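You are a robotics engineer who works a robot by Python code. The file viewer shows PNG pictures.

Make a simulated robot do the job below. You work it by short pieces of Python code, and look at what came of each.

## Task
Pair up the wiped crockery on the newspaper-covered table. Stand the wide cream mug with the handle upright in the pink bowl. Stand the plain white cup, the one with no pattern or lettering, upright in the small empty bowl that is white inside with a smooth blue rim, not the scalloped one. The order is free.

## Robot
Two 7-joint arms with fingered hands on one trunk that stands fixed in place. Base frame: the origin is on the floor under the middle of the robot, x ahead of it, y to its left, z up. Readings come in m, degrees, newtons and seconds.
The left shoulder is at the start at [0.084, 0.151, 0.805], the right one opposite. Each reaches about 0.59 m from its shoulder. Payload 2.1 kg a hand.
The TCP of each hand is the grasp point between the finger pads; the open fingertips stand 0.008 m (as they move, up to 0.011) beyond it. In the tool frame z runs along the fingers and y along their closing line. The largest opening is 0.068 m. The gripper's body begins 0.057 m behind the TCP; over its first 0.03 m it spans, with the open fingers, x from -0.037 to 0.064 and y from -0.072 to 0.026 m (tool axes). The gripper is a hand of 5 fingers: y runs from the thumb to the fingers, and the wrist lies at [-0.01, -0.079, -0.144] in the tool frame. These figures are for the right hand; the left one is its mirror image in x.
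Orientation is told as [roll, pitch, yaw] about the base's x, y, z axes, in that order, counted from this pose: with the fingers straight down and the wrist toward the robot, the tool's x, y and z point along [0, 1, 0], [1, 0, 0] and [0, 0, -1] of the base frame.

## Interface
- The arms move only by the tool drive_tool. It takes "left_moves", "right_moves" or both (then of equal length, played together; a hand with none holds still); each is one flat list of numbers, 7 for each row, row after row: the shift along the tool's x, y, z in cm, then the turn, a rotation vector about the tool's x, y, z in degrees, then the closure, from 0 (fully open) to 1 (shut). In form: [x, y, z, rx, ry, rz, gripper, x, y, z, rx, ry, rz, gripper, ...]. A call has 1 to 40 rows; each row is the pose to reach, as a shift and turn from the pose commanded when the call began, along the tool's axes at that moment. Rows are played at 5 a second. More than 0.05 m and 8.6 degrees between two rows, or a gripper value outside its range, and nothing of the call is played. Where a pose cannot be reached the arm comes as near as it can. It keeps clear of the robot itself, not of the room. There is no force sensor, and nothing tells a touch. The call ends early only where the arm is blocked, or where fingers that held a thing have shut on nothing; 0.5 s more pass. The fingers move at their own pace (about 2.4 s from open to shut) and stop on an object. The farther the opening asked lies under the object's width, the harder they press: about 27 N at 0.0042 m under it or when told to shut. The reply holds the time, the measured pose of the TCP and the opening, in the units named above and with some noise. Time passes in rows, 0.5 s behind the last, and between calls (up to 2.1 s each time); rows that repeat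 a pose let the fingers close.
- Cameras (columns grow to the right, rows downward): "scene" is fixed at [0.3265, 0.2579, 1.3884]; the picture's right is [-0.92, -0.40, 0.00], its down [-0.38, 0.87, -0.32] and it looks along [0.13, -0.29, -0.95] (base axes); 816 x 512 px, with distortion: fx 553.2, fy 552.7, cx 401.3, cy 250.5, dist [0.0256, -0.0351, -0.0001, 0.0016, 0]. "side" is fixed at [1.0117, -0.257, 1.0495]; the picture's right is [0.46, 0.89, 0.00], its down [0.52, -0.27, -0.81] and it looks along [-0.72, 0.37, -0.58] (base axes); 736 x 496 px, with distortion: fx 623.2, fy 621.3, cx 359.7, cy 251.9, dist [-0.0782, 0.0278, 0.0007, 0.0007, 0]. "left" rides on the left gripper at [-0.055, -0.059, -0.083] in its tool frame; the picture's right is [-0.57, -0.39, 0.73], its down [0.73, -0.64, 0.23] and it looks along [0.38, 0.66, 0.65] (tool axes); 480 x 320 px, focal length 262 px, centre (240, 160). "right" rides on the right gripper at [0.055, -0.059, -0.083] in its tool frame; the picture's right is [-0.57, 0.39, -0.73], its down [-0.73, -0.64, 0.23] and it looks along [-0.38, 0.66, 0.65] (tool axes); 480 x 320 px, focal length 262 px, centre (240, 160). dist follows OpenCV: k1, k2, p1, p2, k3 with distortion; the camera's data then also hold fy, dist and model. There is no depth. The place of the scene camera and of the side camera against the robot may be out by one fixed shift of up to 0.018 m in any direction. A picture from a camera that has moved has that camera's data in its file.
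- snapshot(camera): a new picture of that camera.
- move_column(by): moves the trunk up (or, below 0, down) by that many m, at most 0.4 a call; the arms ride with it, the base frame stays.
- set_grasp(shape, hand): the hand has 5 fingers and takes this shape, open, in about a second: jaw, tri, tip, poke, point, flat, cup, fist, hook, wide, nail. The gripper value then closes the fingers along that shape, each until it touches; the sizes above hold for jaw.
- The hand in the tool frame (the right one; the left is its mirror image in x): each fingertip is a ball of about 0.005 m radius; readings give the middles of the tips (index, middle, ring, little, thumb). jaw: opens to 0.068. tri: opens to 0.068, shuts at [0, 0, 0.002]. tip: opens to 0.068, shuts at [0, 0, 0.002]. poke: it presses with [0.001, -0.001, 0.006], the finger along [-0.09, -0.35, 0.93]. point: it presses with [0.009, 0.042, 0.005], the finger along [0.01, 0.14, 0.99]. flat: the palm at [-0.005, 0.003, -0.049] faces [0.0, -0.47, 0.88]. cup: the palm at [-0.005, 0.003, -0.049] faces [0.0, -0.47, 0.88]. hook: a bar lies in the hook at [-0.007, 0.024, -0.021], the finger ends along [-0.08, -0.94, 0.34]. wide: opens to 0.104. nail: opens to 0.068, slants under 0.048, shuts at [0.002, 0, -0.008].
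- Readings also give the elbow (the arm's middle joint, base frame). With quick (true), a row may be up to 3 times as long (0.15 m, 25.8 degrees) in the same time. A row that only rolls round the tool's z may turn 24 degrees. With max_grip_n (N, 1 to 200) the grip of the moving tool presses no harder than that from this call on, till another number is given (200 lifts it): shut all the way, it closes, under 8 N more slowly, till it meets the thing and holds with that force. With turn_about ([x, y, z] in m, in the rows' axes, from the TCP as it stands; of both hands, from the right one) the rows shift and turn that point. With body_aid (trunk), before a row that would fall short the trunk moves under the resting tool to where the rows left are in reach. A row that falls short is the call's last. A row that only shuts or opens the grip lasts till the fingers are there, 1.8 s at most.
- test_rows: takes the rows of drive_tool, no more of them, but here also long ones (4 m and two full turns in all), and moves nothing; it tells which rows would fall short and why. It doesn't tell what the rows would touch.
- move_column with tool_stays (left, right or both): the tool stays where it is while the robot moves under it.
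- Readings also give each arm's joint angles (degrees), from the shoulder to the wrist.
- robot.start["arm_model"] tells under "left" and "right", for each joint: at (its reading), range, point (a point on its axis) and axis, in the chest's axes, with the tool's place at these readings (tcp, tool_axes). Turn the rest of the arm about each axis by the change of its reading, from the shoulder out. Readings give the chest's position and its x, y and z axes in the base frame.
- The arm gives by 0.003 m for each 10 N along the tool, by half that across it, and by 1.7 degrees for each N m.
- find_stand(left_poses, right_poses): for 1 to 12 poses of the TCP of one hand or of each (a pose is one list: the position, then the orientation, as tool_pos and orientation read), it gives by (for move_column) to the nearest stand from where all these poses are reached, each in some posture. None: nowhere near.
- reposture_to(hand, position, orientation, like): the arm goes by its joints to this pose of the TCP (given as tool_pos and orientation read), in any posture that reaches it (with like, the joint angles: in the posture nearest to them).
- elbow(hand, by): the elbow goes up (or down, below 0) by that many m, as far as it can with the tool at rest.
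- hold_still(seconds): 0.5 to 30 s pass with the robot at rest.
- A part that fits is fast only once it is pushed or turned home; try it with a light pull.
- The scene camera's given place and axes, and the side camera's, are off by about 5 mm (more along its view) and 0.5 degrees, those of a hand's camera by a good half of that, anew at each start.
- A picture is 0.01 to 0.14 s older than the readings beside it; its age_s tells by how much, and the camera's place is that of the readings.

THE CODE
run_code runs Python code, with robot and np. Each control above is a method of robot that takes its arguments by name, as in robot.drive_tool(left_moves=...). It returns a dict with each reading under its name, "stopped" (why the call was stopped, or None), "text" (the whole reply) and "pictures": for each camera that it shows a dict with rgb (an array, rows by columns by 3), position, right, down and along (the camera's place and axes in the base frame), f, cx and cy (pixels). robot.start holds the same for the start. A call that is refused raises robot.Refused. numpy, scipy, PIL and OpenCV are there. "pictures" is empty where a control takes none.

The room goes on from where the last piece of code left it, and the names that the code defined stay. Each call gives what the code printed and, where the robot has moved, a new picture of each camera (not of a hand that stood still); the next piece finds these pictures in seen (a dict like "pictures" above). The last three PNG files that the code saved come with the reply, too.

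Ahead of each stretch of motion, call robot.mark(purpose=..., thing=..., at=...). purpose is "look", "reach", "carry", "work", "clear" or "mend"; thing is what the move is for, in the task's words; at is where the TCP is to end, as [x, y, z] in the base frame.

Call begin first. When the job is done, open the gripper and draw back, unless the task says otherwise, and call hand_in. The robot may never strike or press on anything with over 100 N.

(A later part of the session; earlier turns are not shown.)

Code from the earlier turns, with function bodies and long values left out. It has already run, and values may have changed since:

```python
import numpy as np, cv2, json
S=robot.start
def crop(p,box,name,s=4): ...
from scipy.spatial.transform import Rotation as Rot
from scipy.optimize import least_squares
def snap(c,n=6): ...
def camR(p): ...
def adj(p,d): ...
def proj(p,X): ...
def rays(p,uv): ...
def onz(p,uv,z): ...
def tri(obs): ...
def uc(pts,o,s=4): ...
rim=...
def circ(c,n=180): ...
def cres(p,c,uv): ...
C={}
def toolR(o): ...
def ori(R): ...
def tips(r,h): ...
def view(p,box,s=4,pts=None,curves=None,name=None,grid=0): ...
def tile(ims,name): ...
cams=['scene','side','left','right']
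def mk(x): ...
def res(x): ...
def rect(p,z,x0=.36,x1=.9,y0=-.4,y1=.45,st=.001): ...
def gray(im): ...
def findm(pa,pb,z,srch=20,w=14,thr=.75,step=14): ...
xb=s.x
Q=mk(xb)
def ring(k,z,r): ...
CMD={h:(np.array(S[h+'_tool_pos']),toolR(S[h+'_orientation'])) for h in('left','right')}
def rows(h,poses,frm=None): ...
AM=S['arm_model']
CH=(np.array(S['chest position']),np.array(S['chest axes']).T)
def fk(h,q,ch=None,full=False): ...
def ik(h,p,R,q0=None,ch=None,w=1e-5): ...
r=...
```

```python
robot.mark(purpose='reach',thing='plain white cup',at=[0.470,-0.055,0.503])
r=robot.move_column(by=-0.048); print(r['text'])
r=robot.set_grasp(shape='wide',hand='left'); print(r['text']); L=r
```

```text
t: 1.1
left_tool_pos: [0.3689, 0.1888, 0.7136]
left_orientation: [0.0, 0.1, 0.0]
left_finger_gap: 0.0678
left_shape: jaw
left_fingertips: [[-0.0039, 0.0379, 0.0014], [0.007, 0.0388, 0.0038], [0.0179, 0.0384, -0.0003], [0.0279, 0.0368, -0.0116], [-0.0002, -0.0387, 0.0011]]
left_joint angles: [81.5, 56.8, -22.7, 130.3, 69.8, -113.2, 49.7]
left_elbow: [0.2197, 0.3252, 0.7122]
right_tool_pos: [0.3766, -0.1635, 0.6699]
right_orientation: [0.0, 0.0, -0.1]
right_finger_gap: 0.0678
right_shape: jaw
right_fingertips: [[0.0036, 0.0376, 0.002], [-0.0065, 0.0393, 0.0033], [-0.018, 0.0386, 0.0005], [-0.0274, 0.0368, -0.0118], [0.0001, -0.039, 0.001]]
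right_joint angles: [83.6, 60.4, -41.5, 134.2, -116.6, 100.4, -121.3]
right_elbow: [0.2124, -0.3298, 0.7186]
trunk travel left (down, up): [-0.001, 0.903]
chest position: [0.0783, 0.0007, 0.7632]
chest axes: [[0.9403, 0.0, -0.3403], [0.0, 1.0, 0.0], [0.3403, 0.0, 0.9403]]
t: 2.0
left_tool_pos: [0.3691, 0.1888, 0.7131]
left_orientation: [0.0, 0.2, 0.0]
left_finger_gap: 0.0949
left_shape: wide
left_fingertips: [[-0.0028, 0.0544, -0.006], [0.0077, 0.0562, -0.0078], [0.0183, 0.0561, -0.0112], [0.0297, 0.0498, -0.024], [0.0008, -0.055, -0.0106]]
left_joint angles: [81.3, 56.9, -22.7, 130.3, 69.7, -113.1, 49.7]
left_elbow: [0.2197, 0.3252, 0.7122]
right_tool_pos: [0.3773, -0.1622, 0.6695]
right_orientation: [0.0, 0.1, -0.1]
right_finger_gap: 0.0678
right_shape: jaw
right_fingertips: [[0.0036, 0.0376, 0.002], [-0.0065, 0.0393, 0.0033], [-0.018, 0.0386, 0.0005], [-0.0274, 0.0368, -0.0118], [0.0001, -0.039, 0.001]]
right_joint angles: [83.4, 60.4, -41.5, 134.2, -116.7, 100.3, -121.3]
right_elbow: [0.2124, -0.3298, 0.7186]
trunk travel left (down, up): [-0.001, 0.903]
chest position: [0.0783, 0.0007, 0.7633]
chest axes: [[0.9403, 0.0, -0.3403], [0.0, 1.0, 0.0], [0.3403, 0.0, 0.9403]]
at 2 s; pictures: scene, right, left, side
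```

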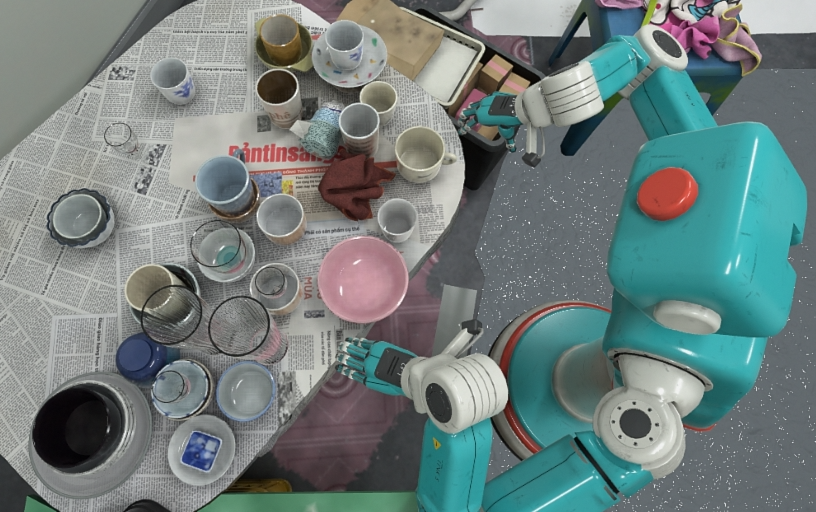

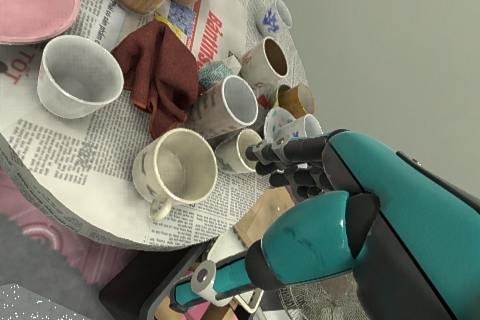

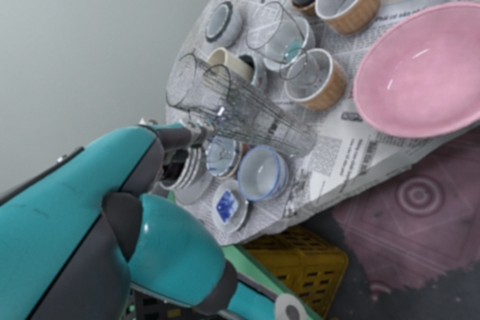

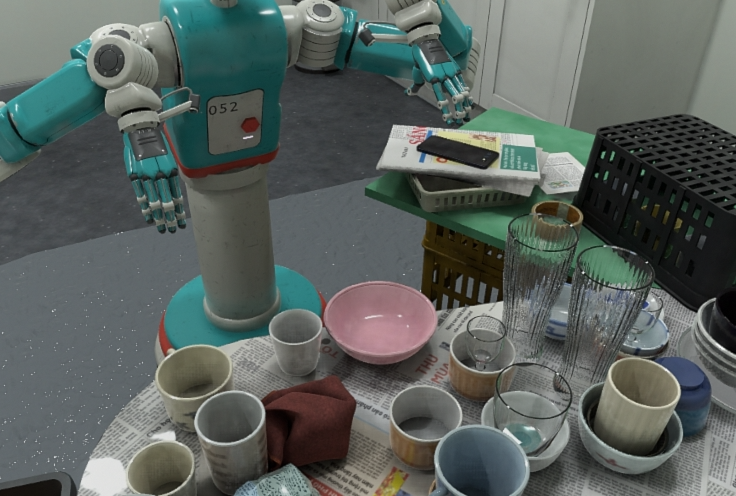

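```python
CH=(np.array(L['chest position']),np.array(L['chest axes']).T)
CMD={'left':(np.array([.369,.189,.7132]),toolR([0,0,0])),'right':(np.array([.3775,-.1625,.669]),toolR([0,0,0]))}
A1={c:snap(c,4) for c in cams}
def cal(c,p):
    i=cams.index(c); q=adj(p,xb[3+6*i:9+6*i])
    if i<2:q['position']=q['position']+xb[:3]
    return q
Q1={c:cal(c,A1[c]) for c in cams}; L1=L
for yaw in (20,10,0,-10):
  for pitch in (0,-5,-10,-15,-20):
    p=[.5675,.295,.505]
    q,e=ik('left',np.array(p),toolR([0,pitch,yaw]),q0=[57,33,-37,51,10,-28,45])
    r=robot.test_rows(left_moves=rows('left',[(p,toolR([0,pitch,yaw]),0)]))
    print(yaw,pitch,q.round(0),round(e,4),'|',r['text'].split('\n')[0][:110])
r=robot.test_rows(left_moves=[0,0,0,0,0,0,0]);print(r['text'])
tile([view(Q1['side'],(350,10,490,140),6,tips(L,'left')),view(Q1['side'],(110,110,200,240),6,tips(L,'right'))],'a.png')
tile([view(Q1['scene'],(325,310,490,410),5,tips(L,'left')),view(Q1['scene'],(445,80,555,180),5,tips(L,'right'))],'b.png')
view(Q1['left'],(0,0,480,320),3,tips(L,'left'),curves=[circ(c,60) for c in C.values()],name='c.png')
```

```text
20 0 [ 90.  22. -44.  14.  42. -44.  11.] 0.0044 | left hand would fall short: row 1 (row 1: the arm is stretched; short by 0.007 m and 0.0 degrees; no clear pos
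20 -5 [ 82.  28. -45.  32.  36. -44.  23.] 0.0 | every row is in reach
20 -10 [ 76.  32. -42.  43.  29. -43.  31.] 0.0 | every row is in reach
20 -15 [ 70.  32. -37.  50.  20. -42.  35.] 0.0 | every row is in reach
20 -20 [ 65.  33. -33.  55.  12. -39.  40.] 0.0 | every row is in reach
10 0 [ 89.  23. -41.  14.  50. -43.  -6.] 0.0067 | left hand would fall short: row 1 (row 1: the arm is stretched; short by 0.01 m and 0.0 degrees; no clear post
10 -5 [ 83.  27. -39.  26.  46. -42.   1.] 0.0 | every row is in reach
10 -10 [ 75.  32. -38.  40.  41. -40.   9.] 0.0 | every row is in reach
10 -15 [ 72.  36. -42.  48.  39. -35.  18.] 0.0 | every row is in reach
10 -20 [ 67.  37. -40.  52.  32. -30.  24.] 0.0 | every row is in reach
0 0 [ 89.  25. -41.  14.  61. -45. -22.] 0.0116 | left hand would fall short: row 1 (row 1: the arm is stretched; short by 0.017 m and 0.0 degrees; no clear pos
0 -5 [ 87.  25. -37.  14.  62. -40. -26.] 0.0031 | left hand would fall short: row 1 (row 1: the arm is stretched; short by 0.006 m and 0.0 degrees; no clear pos
0 -10 [ 77.  29. -25.  31.  51. -40. -20.] 0.0 | every row is in reach
0 -15 [ 72.  34. -34.  40.  57. -34. -13.] 0.0 | every row is in reach
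0 -20 [ 70.  38. -41.  46.  60. -26.  -8.] 0.0 | every row is in reach
-10 0 [ 91.  28. -56.  14.  83. -47. -36.] 0.0186 | left hand would fall short: row 1 (row 1: the arm is stretched; short by 0.024 m and 1.0 degrees; no clear pos
-10 -5 [ 88.  28. -49.  14.  83. -43. -41.] 0.0111 | left hand would fall short: row 1 (row 1: the arm is stretched; short by 0.015 m and 1.0 degrees; no clear pos
-10 -10 [ 86.  28. -40.  14.  82. -40. -48.] 0.0047 | left hand would fall short: row 1 (row 1: the arm is stretched; short by 0.008 m and 0.0 degrees; no clear pos
-10 -15 [ 79.  26. -12.  20.  62. -41. -52.] 0.0001 | every row is in reach
-10 -20 [ 72.  28. -11.  31.  67. -38. -51.] 0.0 | every row is in reach
every row is in reach
left fingertips at the last pose, as now bent (base frame): [[0.424, 0.185, 0.721], [0.425, 0.196, 0.721], [0.425, 0.207, 0.724], [0.419, 0.219, 0.737], [0.312, 0.189, 0.722]]
at 3 s; pictures: scene, left, side, a.png, b.png, c.png
```

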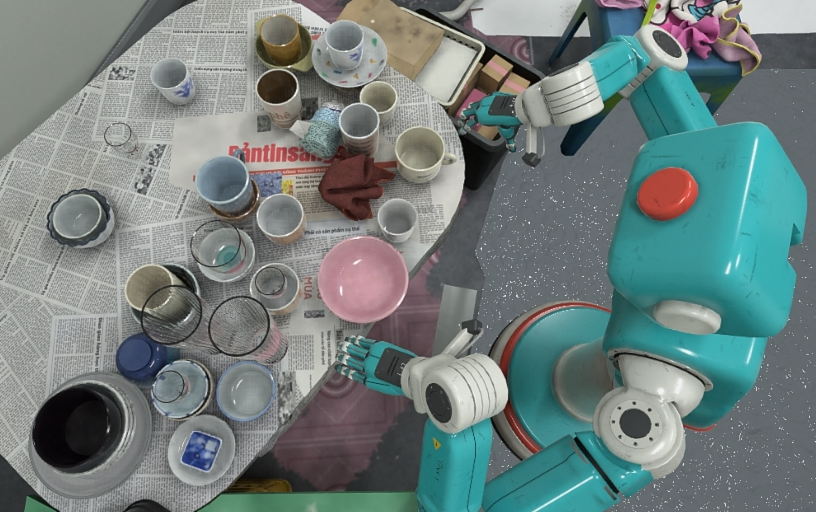

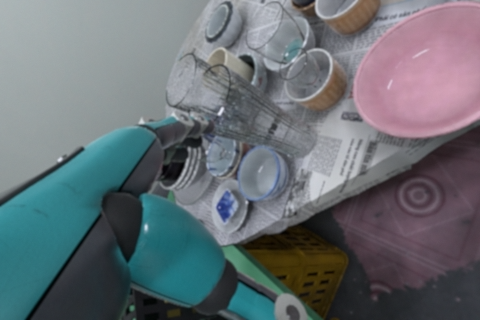

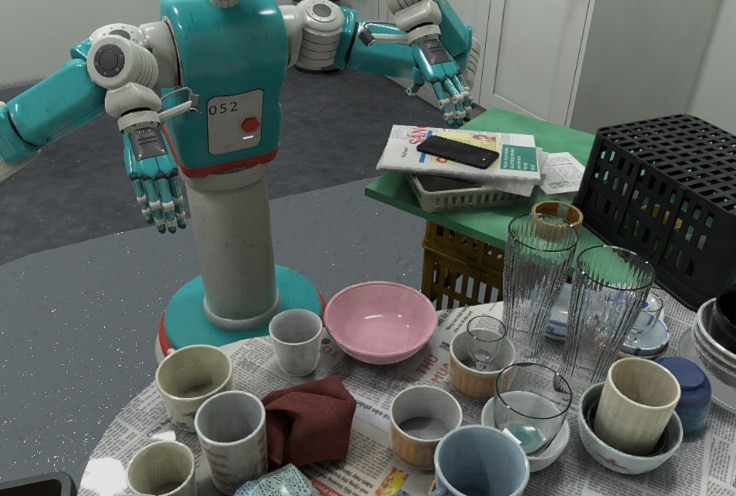

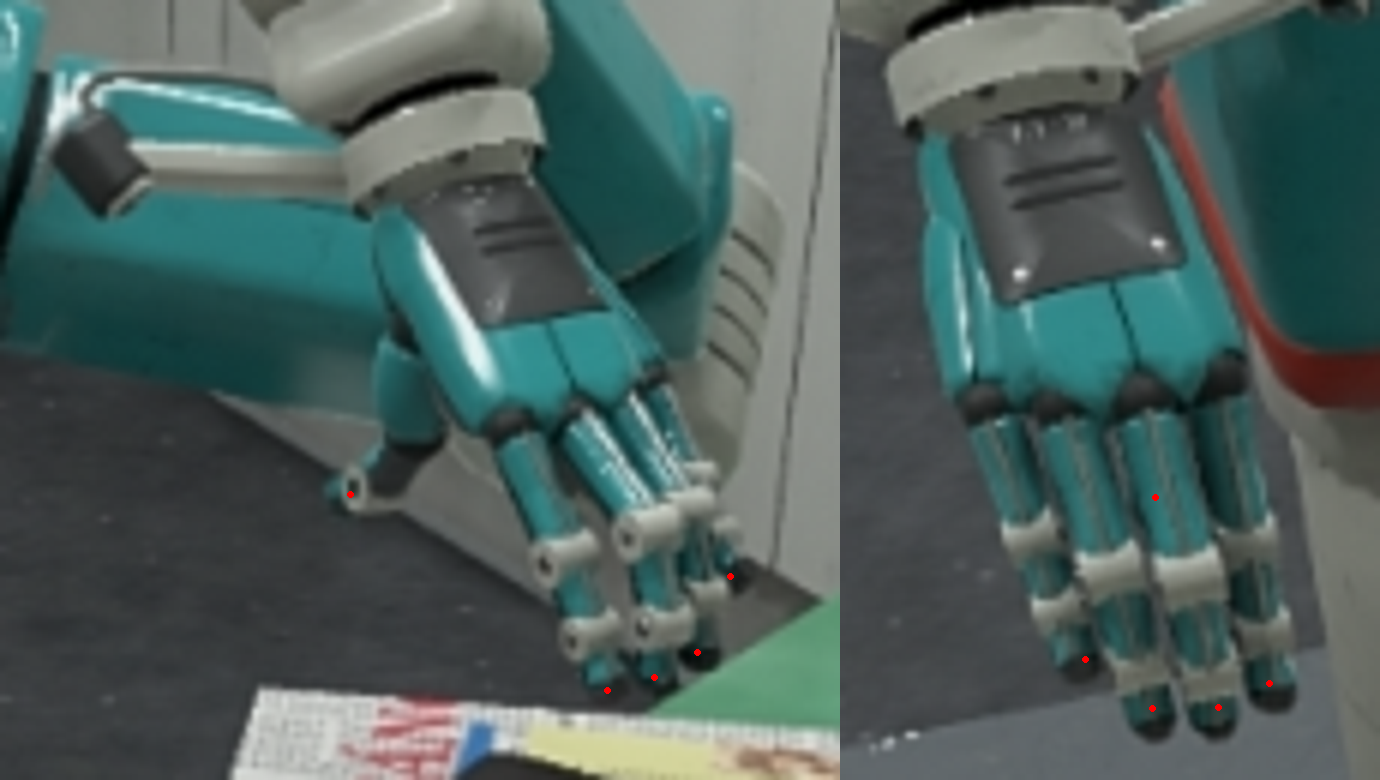

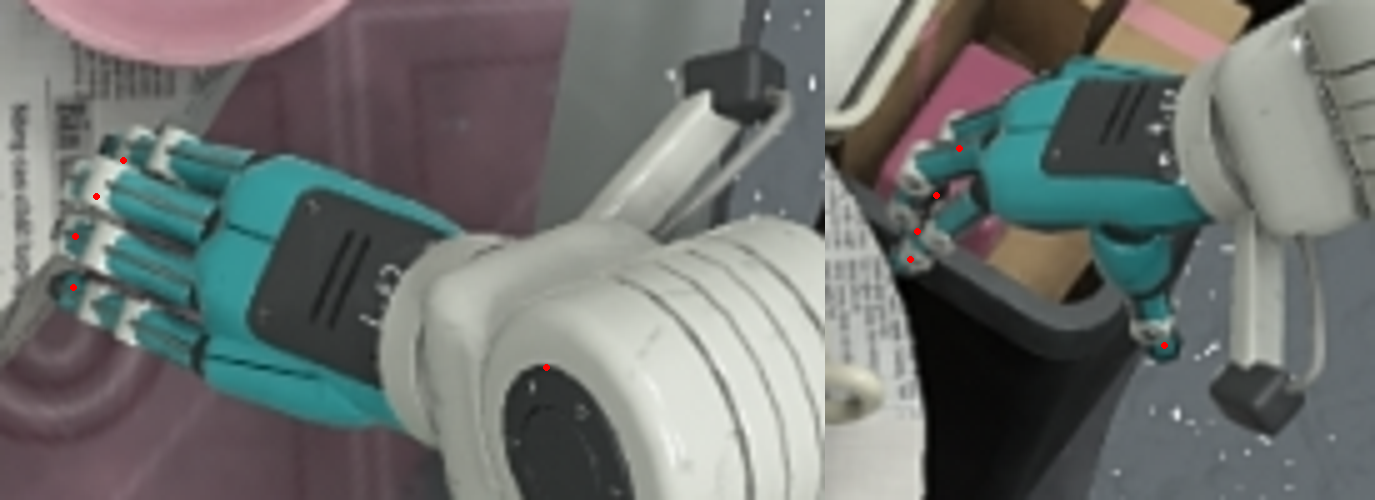

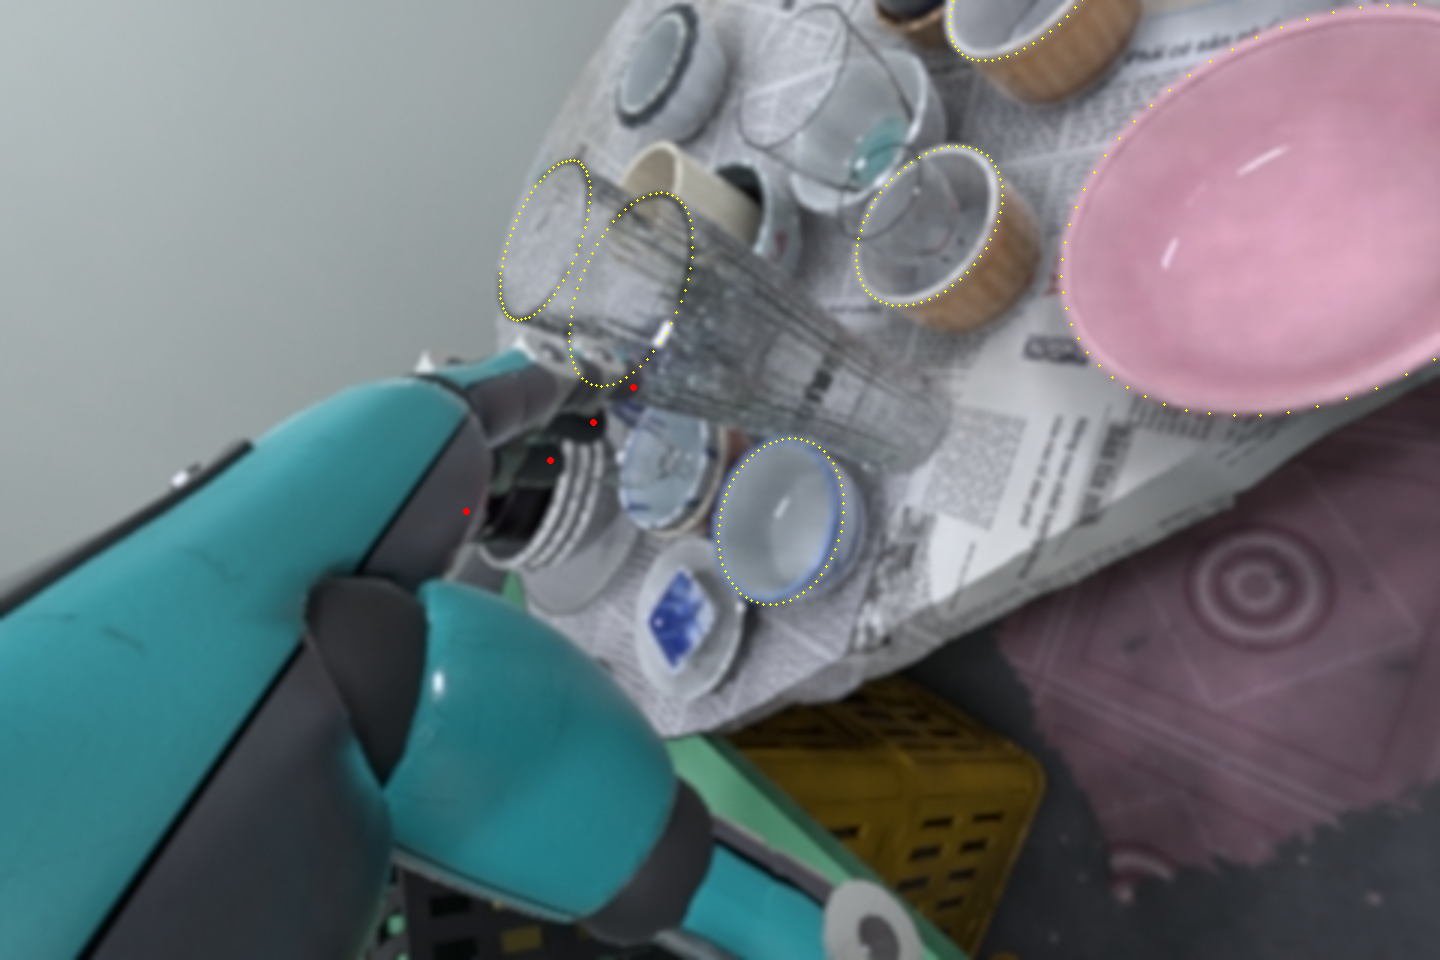

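```python
def tool(X,r,h): return ((X-np.array(r[h+'_tool_pos']))@toolR(r[h+'_orientation']))
for nm,a,b in[('PIP',(224,313),(143,72)),('DIP',(245,424),(230,92)),('IP',(26,261),(482,645)),('tMCP',(82,140),(195,610))]:
    X,e=tri([(Q['side'],uc([a],(410,30),8)[0]),(Q['left'],uc([b],(170,120),4)[0])]); print('jaw',nm,tool(X,S,'left').round(4),e)
for nm,a,b in[('PIP',(544,566),(548,349)),('DIP',(571,639),(601,358)),('IP',(352,487),(877,940)),('tMCP',(415,435),(640,860)),('tCMC',(420,335),(400,670))]:
    X,e=tri([(Q1['side'],uc([a],(350,10),6)[0]),(Q1['left'],uc([b],(0,0),3)[0])]); print('wide',nm,tool(X,L,'left').round(4),e)
for nm,a,b in[('iMCP',(512,432),(250,178)),('mMCP',(580,415),(215,222)),('lMCP',(648,378),(198,355)),('iPIP',(563,555),(172,148)),('mPIP',(648,528),(108,183)),('rPIP',(686,508),(100,248)),('lPIP',(697,476),(132,322)),('cam',(100,160),(735,82)),('screw1',(492,305),(314,206))]:
    X,e=tri([(Q1['side'],uc([a],(350,10),6)[0]),(Q1['scene'],uc([b],(325,310),5)[0])]); print('wide',nm,tool(X,L,'left').round(4),e)
more={
'shot':{'scene':uc([(213,750),(340,742),(283,685),(272,810)],(100,200)),'side':uc([(972,490),(940,523),(925,452)],(420,180))},
'stack':{'scene':uc([(205,765),(436,745),(330,640),(310,875)],(100,200)),'side':uc([(998,610),(900,680),(820,672)],(420,180)),'left':uc([(388,640),(310,728)],(160,0))},
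'saucer':{'scene':uc([(273,1010),(541,990),(420,858),(395,1140)],(100,200)),'left':uc([(279,850),(427,830),(365,738),(345,940)],(160,0))},
'shot2':{'scene':uc([(620,325),(741,322),(682,267),(678,381)],(100,200)),'side':uc([(189,585),(344,602),(255,543),(275,646)],(420,180))},
'small':{'scene':uc([(319,152),(470,152),(395,84),(440,200)],(280,60)),'side':uc([(25,895),(299,860),(180,760)],(120,250)),'right':uc([(857,625),(977,640),(908,550),(925,713)],(0,0))}}
for k,o in more.items():
    X=onz(Q['scene'],o['scene'],.5); c0=np.r_[X.mean(0),.03]
    s_=least_squares(lambda c:np.concatenate([cres(Q[cam],c,uv) for cam,uv in o.items()]),c0,x_scale=.01)
    C[k]=s_.x; print(k,s_.x.round(4),np.abs(s_.fun).max().round(1))
o=[(Q['scene'],rim['blue']['scene']),(Q['left'],rim['blue']['left']),(Q1['left'],uc([(713,535),(842,510),(790,437),(770,605)],(0,0),3)),(Q['side'],uc([(592,413),(550,573)],(420,180)))]
s_=least_squares(lambda c:np.concatenate([cres(p,c,uv) for p,uv in o]),C['blue'],x_scale=.01); print('blue',s_.x.round(4),s_.fun.round(1))
tile([view(Q1['side'],(515,265,615,355),7,curves=[circ(s_.x,80)]),view(Q1['left'],(215,130,305,220),7,curves=[circ(s_.x,80)])],'a.png')
for nm,a,b,c in[('cloth near cup',(335,618),(855,512),(420,320)),('cloth apex',(175,510),(925,610),(555,180))]:
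    print(nm,tri([(Q['scene'],uc([a],(280,60))[0]),(Q['side'],uc([b],(120,250))[0]),(Q['right'],uc([c],(0,0))[0])]))
view(Q1['right'],(0,0,280,240),4.5,curves=[circ(C[k],60) for k in('cup','mug','pink','tall')],name='b.png')
```

```text
jaw PIP [-0.0111  0.0284 -0.0231] [array([ 0.2, -0.2]), array([ 0.7, -0.1])]
jaw DIP [-0.0096  0.034  -0.007 ] [array([ 0.2, -0.2]), array([ 0.5, -0.1])]
jaw IP [-0.0068 -0.0349 -0.0119] [array([ 0.2, -0.2]), array([ 1. , -0.2])]
jaw tMCP [-0.0019 -0.0278 -0.0333] [array([ 0.2, -0.3]), array([ 1.7, -0.5])]
wide PIP [-0.0108  0.0405 -0.0309] [array([ 0.7, -0.8]), array([ 2.7, -0.6])]
wide DIP [-0.0087  0.0492 -0.0175] [array([ 0.6, -0.6]), array([ 1.9, -0.5])]
wide IP [-0.0055 -0.0435 -0.0179] [array([ 0.4, -0.4]), array([ 2.7, -0.7])]
wide tMCP [ 0.0019 -0.0302 -0.0338] [array([ 0.6, -0.8]), array([ 4.3, -1.5])]
wide tCMC [-0.007  -0.0186 -0.06  ] [array([-0.1,  0.3]), array([-1.8,  0.5])]
wide iMCP [-0.0068  0.0204 -0.0514] [array([1. , 0.1]), array([ 1. , -0.6])]
wide mMCP [ 0.0063  0.0237 -0.0542] [array([0., 0.]), array([ 0., -0.])]
wide lMCP [ 0.032   0.014  -0.0552] [array([1.2, 0.1]), array([ 1.3, -0.7])]
wide iPIP [-0.0074  0.0417 -0.0321] [array([0.4, 0. ]), array([ 0.4, -0.2])]
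wide mPIP [ 0.0066  0.0506 -0.0389] [array([0.2, 0. ]), array([ 0.2, -0.1])]
wide rPIP [ 0.02    0.0457 -0.0392] [array([0.4, 0. ]), array([ 0.4, -0.2])]
wide lPIP [ 0.0318  0.0325 -0.0397] [array([0.2, 0. ]), array([ 0.2, -0.1])]
wide cam [-0.0599 -0.0659 -0.0922] [array([-0., -0.]), array([-0.,  0.])]
wide screw1 [-0.0038  0.004  -0.0731] [array([0.4, 0. ]), array([ 0.4, -0.2])]
shot [0.6562 0.3327 0.5505 0.0224] 1.2
stack [0.6562 0.3324 0.5055 0.0436] 1.1
saucer [0.5936 0.3997 0.4673 0.051 ] 0.7
shot2 [0.6013 0.1331 0.5431 0.0227] 0.5
small [ 0.5957 -0.252   0.5132  0.0336] 0.6
blue [0.5666 0.2945 0.4953 0.0461] [ 0.2  0.5  0.3  0.3 -0.2 -1.3  0.5  0.3 -0.9 -0.1 -0.1  0.  -0.2 -0.1]
cloth near cup (array([ 0.53495854, -0.04677995,  0.48132537]), [array([-2.7, -0.7]), array([-9.1,  1.8]), array([-6.2, -6.2])])
cloth apex (array([ 0.60236079, -0.04778953,  0.50925708]), [array([0.7, 4.5]), array([-2.1,  0.5]), array([ 5.2, -0.2])])
at 3 s; pictures: a.png, b.png
```

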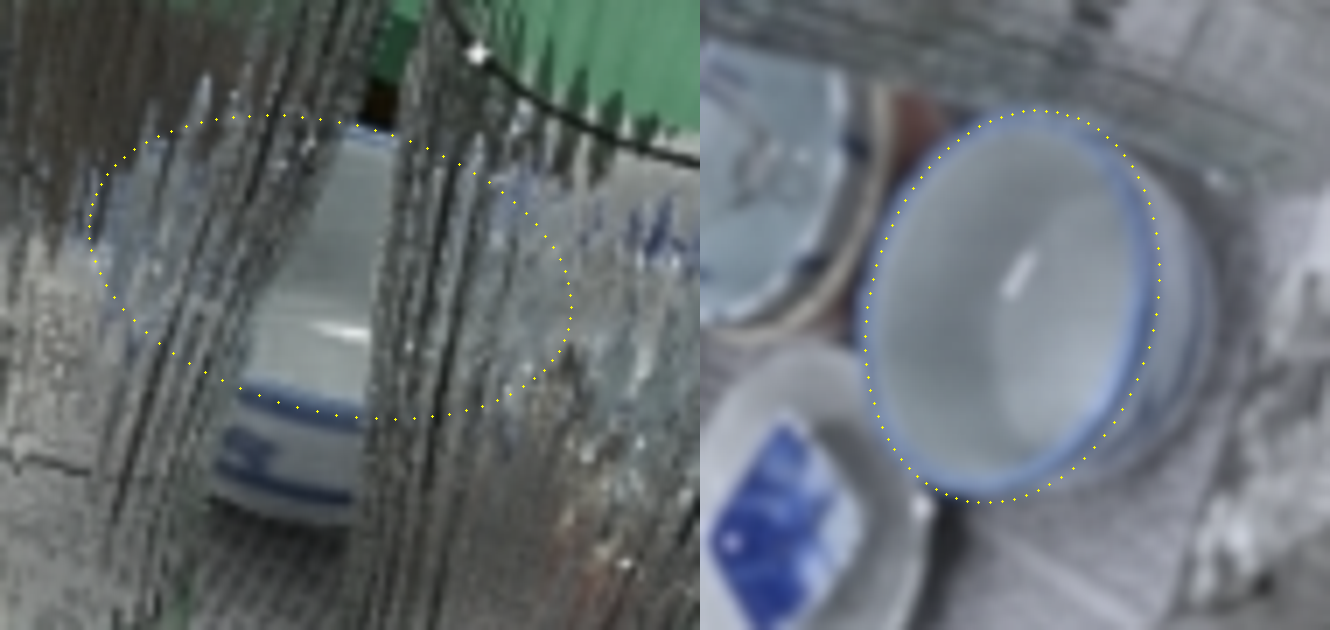

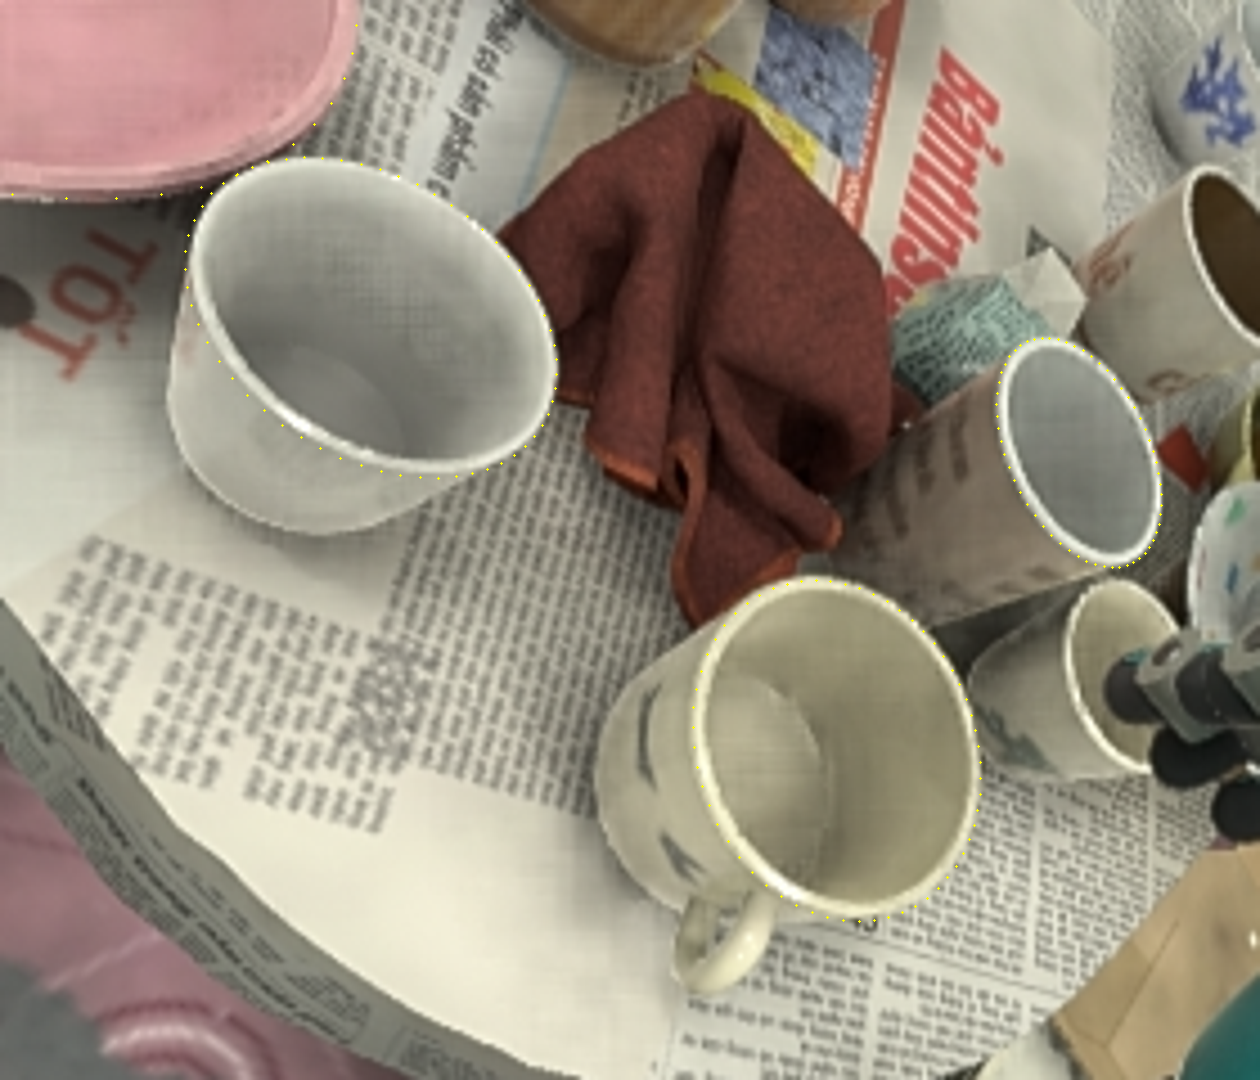

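```python
C['blue']=s_.x
from scipy.interpolate import PchipInterpolator, CubicSpline
GR={'left':0.,'right':0.}
def path(h,wps,vmax=.035,wmax=6.,n=None,frm=None):
    """wps: (pos, rpy, grip); smooth rows from the commanded pose"""
    p0,Ra=frm or CMD[h]
    W=np.array([np.r_[p0,ori(Ra),GR[h]]]+[np.r_[p,o,g] for p,o,g in wps])
    d=np.maximum(np.linalg.norm(np.diff(W[:,:3],axis=0),axis=1)/vmax,np.linalg.norm(np.diff(W[:,3:6],axis=0),axis=1)/wmax)+1e-6
    s=np.r_[0,np.cumsum(d)]; f=PchipInterpolator(s,W)
    n=n or max(2,int(np.ceil(s[-1]*1.5)))
    u=np.arange(1,n+1)/n; u=3*u**2-2*u**3
    return [(w[:3],toolR(w[3:6]),float(np.clip(w[6],0,1))) for w in f(u*s[-1])]
def test(h,ps):
    return robot.test_rows(**{h+'_moves':rows(h,ps)})['text']
def go(h,ps,**kw):
    global L,CH
    L=robot.drive_tool(**{h+'_moves':rows(h,ps)},**kw)
    CMD[h]=(np.array(ps[-1][0]),ps[-1][1]); GR[h]=ps[-1][2]
    CH=(np.array(L['chest position']),np.array(L['chest axes']).T)
    oth='right' if h=='left' else 'left'
    print('stopped:',L['stopped']); print('\n'.join(l for l in L['text'].split('\n') if not l.startswith(oth))); print('cmd',CMD[h][0].round(4),ori(CMD[h][1]).round(1))
    return L
oc=[0,-9.5,-22]; Rc=toolR(oc)
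cupg=np.array([C['cup'][0],C['cup'][1],.507])-Rc[:,0]*.0035
print(cupg)
ps=path('left',[([.44,.02,.61],[0,-8,-17],.12),(cupg+[0,0,.035],oc,.14)])
print(len(ps),test('left',ps+[(cupg,Rc,.14)]))
```

```text
[ 0.46837122 -0.05796388  0.507     ]
14 every row is in reach
left fingertips at the last pose, as now bent (base frame): [[0.516, -0.081, 0.524], [0.521, -0.071, 0.524], [0.525, -0.061, 0.527], [0.522, -0.047, 0.539], [0.415, -0.036, 0.507]]
at 3 s; pictures: scene, side
```

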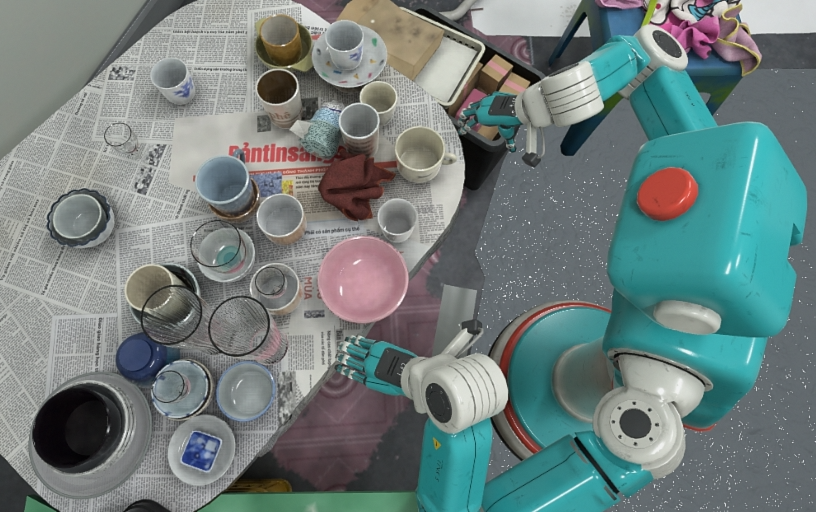

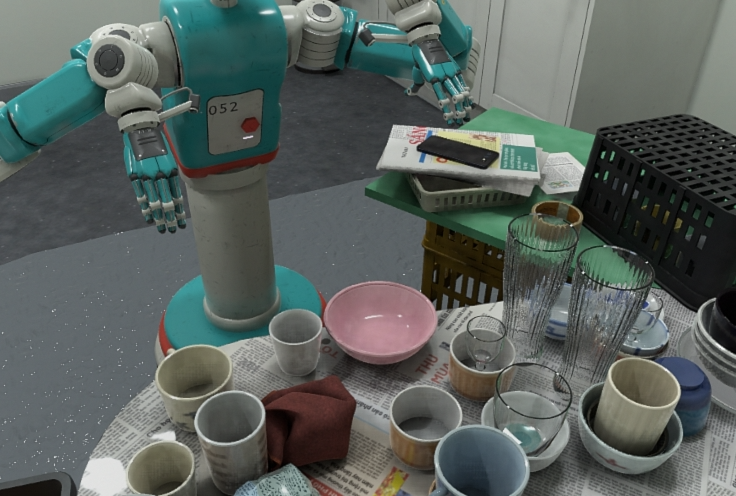

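```python
robot.mark(purpose='reach',thing='plain white cup',at=[float(v) for v in cupg])
go('left',ps)
def look(cs,n=2): return {c:cal(c,snap(c,n)) for c in cs}
Q2=look(['scene','side','left','right']); L2=L
cc=[circ(C[k],80) for k in('cup','mug','pink','tall')]
view(Q2['left'],(0,0,480,320),3,tips(L,'left'),cc,'a.png')
tile([view(Q2['side'],(230,230,360,390),5,tips(L,'left'),cc),view(Q2['right'],(0,0,160,140),5,tips(L,'left'),cc)],'b.png')
```

```text
stopped: None
t: 6.8
left_tool_pos: [0.4692, -0.0585, 0.5403]
left_orientation: [0.0, -9.2, -21.9]
left_finger_gap: 0.0894
left_shape: wide
left_fingertips: [[-0.0043, 0.0491, -0.0044], [0.0071, 0.0488, -0.0045], [0.0177, 0.0503, -0.0063], [0.0288, 0.0474, -0.02], [0.0001, -0.0502, -0.0054]]
left_joint angles: [77.3, 10.9, -69.8, 88.8, 22.8, -68.9, 50.3]
left_elbow: [0.2834, 0.1666, 0.6464]
left joints allow a turn about the tool's z of: [90.0, -80.0]
trunk travel left (down, up): [-0.001, 0.903]
chest position: [0.0785, 0.0002, 0.7633]
chest axes: [[0.9402, 0.0002, -0.3405], [0.0, 1.0, 0.0007], [0.3405, -0.0006, 0.9402]]
cmd [ 0.4684 -0.058   0.542 ] [  0.   -9.5 -22. ]
at 7 s; pictures: scene, left, side, a.png, b.png
```

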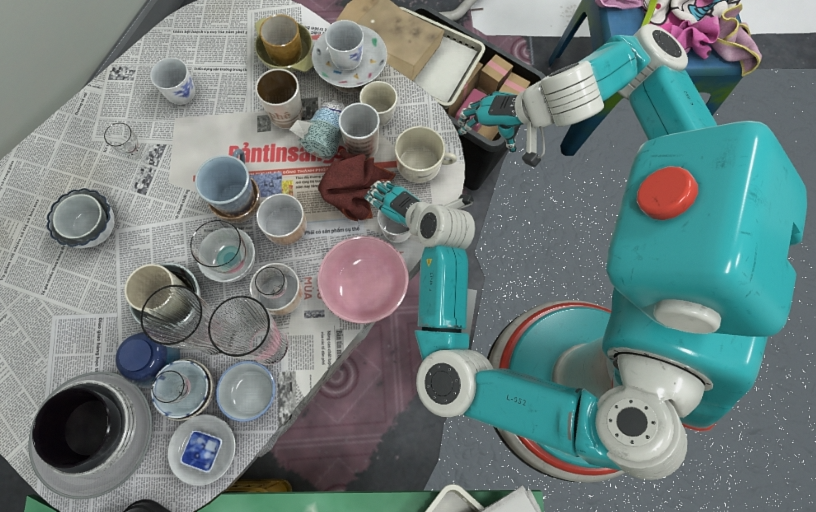

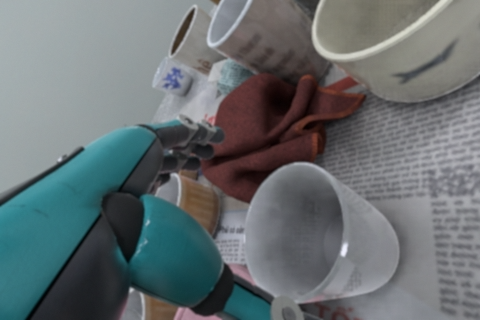

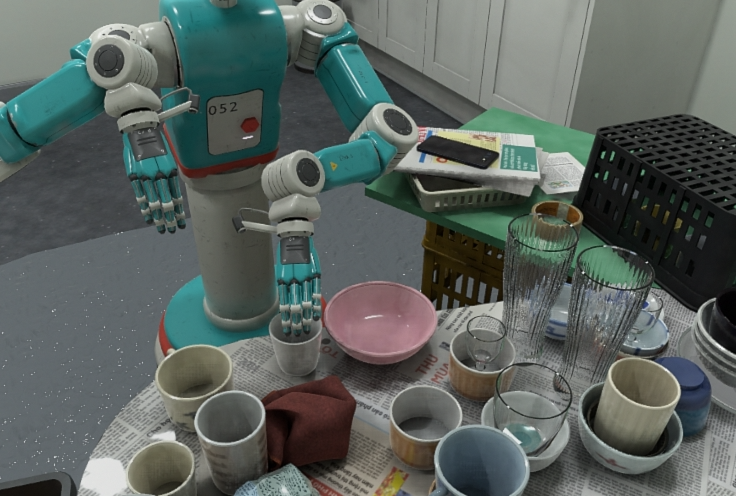

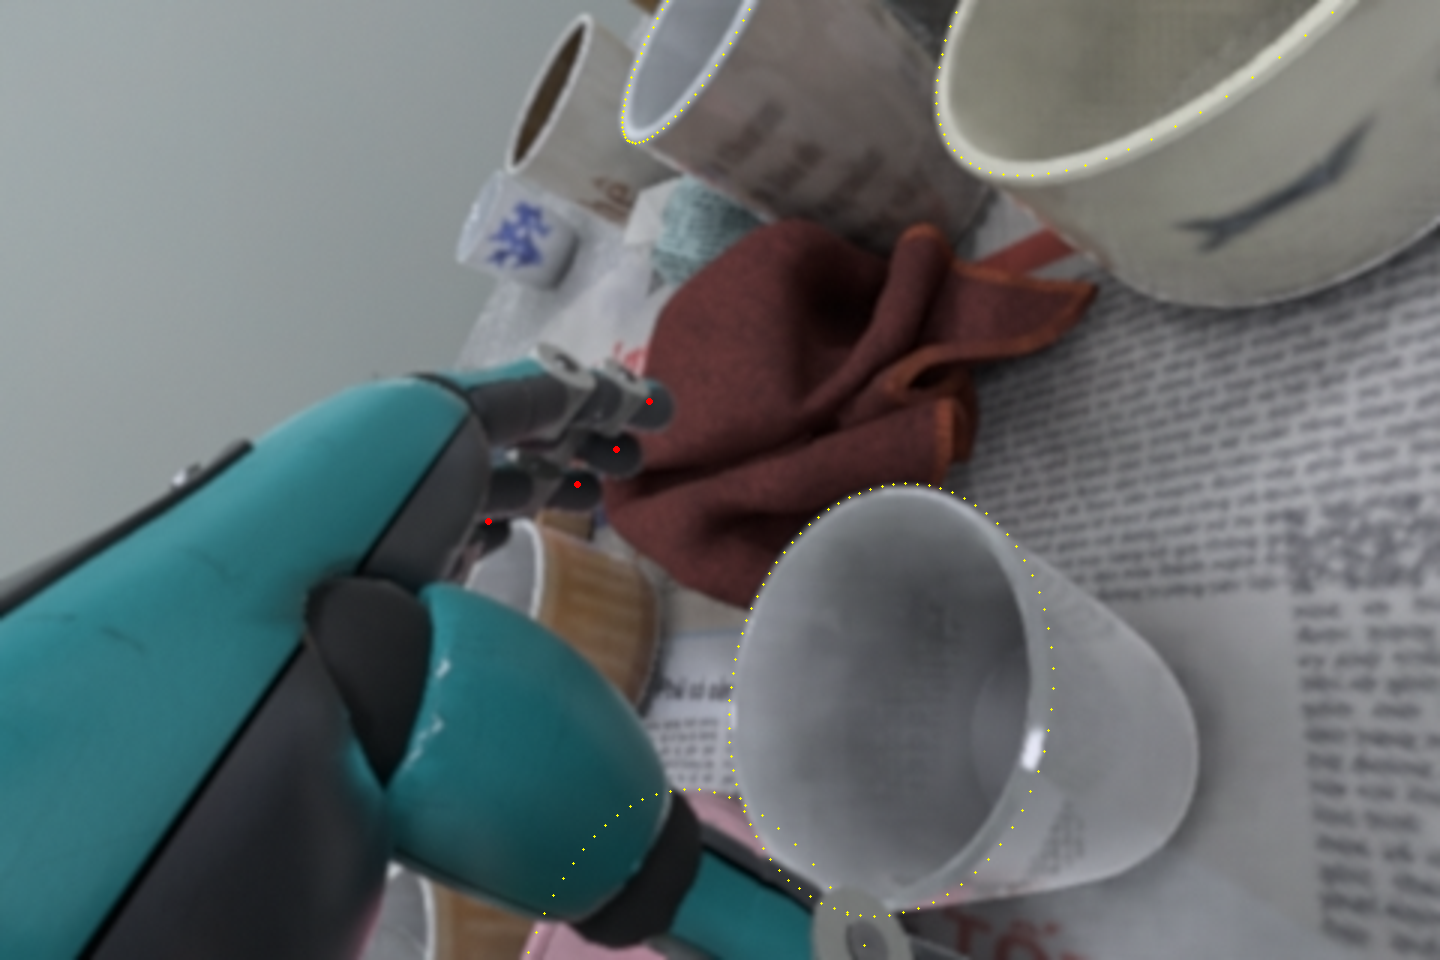

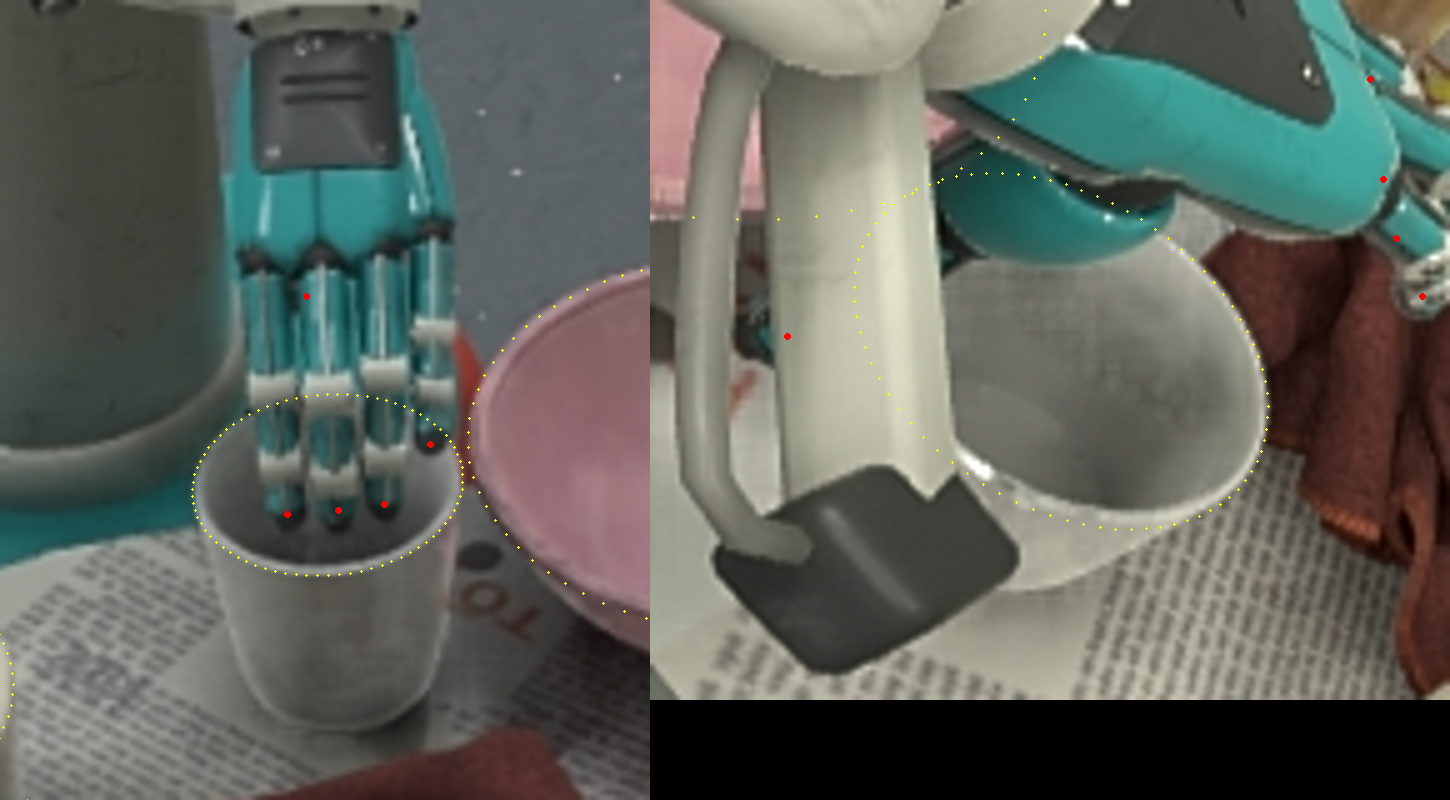

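```python
print(Q2['left']['position'],cal('left',L['pictures']['left'])['position'])
print(robot.test_rows(left_moves=[0,0,0,0,0,0,.14])['text'],tips(L,'left').round(4))
ps=path('left',[(cupg,oc,.17)],n=4)
ps+=[(cupg,Rc,.44)]*2
go('left',ps,max_grip_n=12)
Q3=look(['side','left','right']); L3=L
view(Q3['left'],(0,0,480,320),3,tips(L,'left'),cc,'a.png')
tile([view(Q3['side'],(230,240,360,400),5,tips(L,'left'),cc),view(Q3['right'],(0,0,160,140),5,tips(L,'left'),cc)],'b.png')
print(tips(L,'left').round(4))
```

```text
Traceback (most recent call last):
  File "code17", line 2, in <module>
    print(Q2['left']['position'],cal('left',L['pictures']['left'])['position'])
                                            ~~~~~~~~~~~~~^^^^^^^^
KeyError: 'left'
at 7 s; pictures: none, as the robot has not moved
```

```python
ps=path('left',[(cupg,oc,.17)],n=4)
ps+=[(cupg,Rc,.44)]
go('left',ps,max_grip_n=12)
Q3=look(['side','left','right']); L3=L
view(Q3['left'],(0,0,480,320),3,tips(L,'left'),cc,'a.png')
tile([view(Q3['side'],(230,240,360,400),5,tips(L,'left'),cc),view(Q3['right'],(0,0,160,140),5,tips(L,'left'),cc)],'b.png')
print(tips(L,'left').round(4))
```

```text
stopped: None
t: 9.0
left_tool_pos: [0.4682, -0.056, 0.5059]
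left_orientation: [0.0, -9.3, -22.1]
left_finger_gap: 0.0631
left_shape: wide
left_fingertips: [[-0.0035, 0.0391, 0.0023], [0.0065, 0.0365, 0.0015], [0.0182, 0.0331, 0.0004], [0.0285, 0.0335, -0.0103], [0.0002, -0.0362, 0.0017]]
left_joint angles: [74.2, 11.0, -73.1, 84.2, 19.3, -62.3, 52.2]
left_elbow: [0.2764, 0.1694, 0.6332]
left joints allow a turn about the tool's z of: [80.0, -80.0]
trunk travel left (down, up): [-0.001, 0.903]
chest position: [0.0789, -0.0003, 0.7637]
chest axes: [[0.9405, 0.0002, -0.3397], [0.0, 1.0, 0.0006], [0.3397, -0.0006, 0.9405]]
cmd [ 0.4684 -0.058   0.507 ] [  0.   -9.5 -22. ]
[[ 0.503  -0.0739  0.5099]
 [ 0.5042 -0.0636  0.5103]
 [ 0.5054 -0.0515  0.5109]
 [ 0.508  -0.0414  0.5215]
 [ 0.4354 -0.0425  0.4984]]
at 9 s; pictures: scene, left, side, a.png, b.png
```

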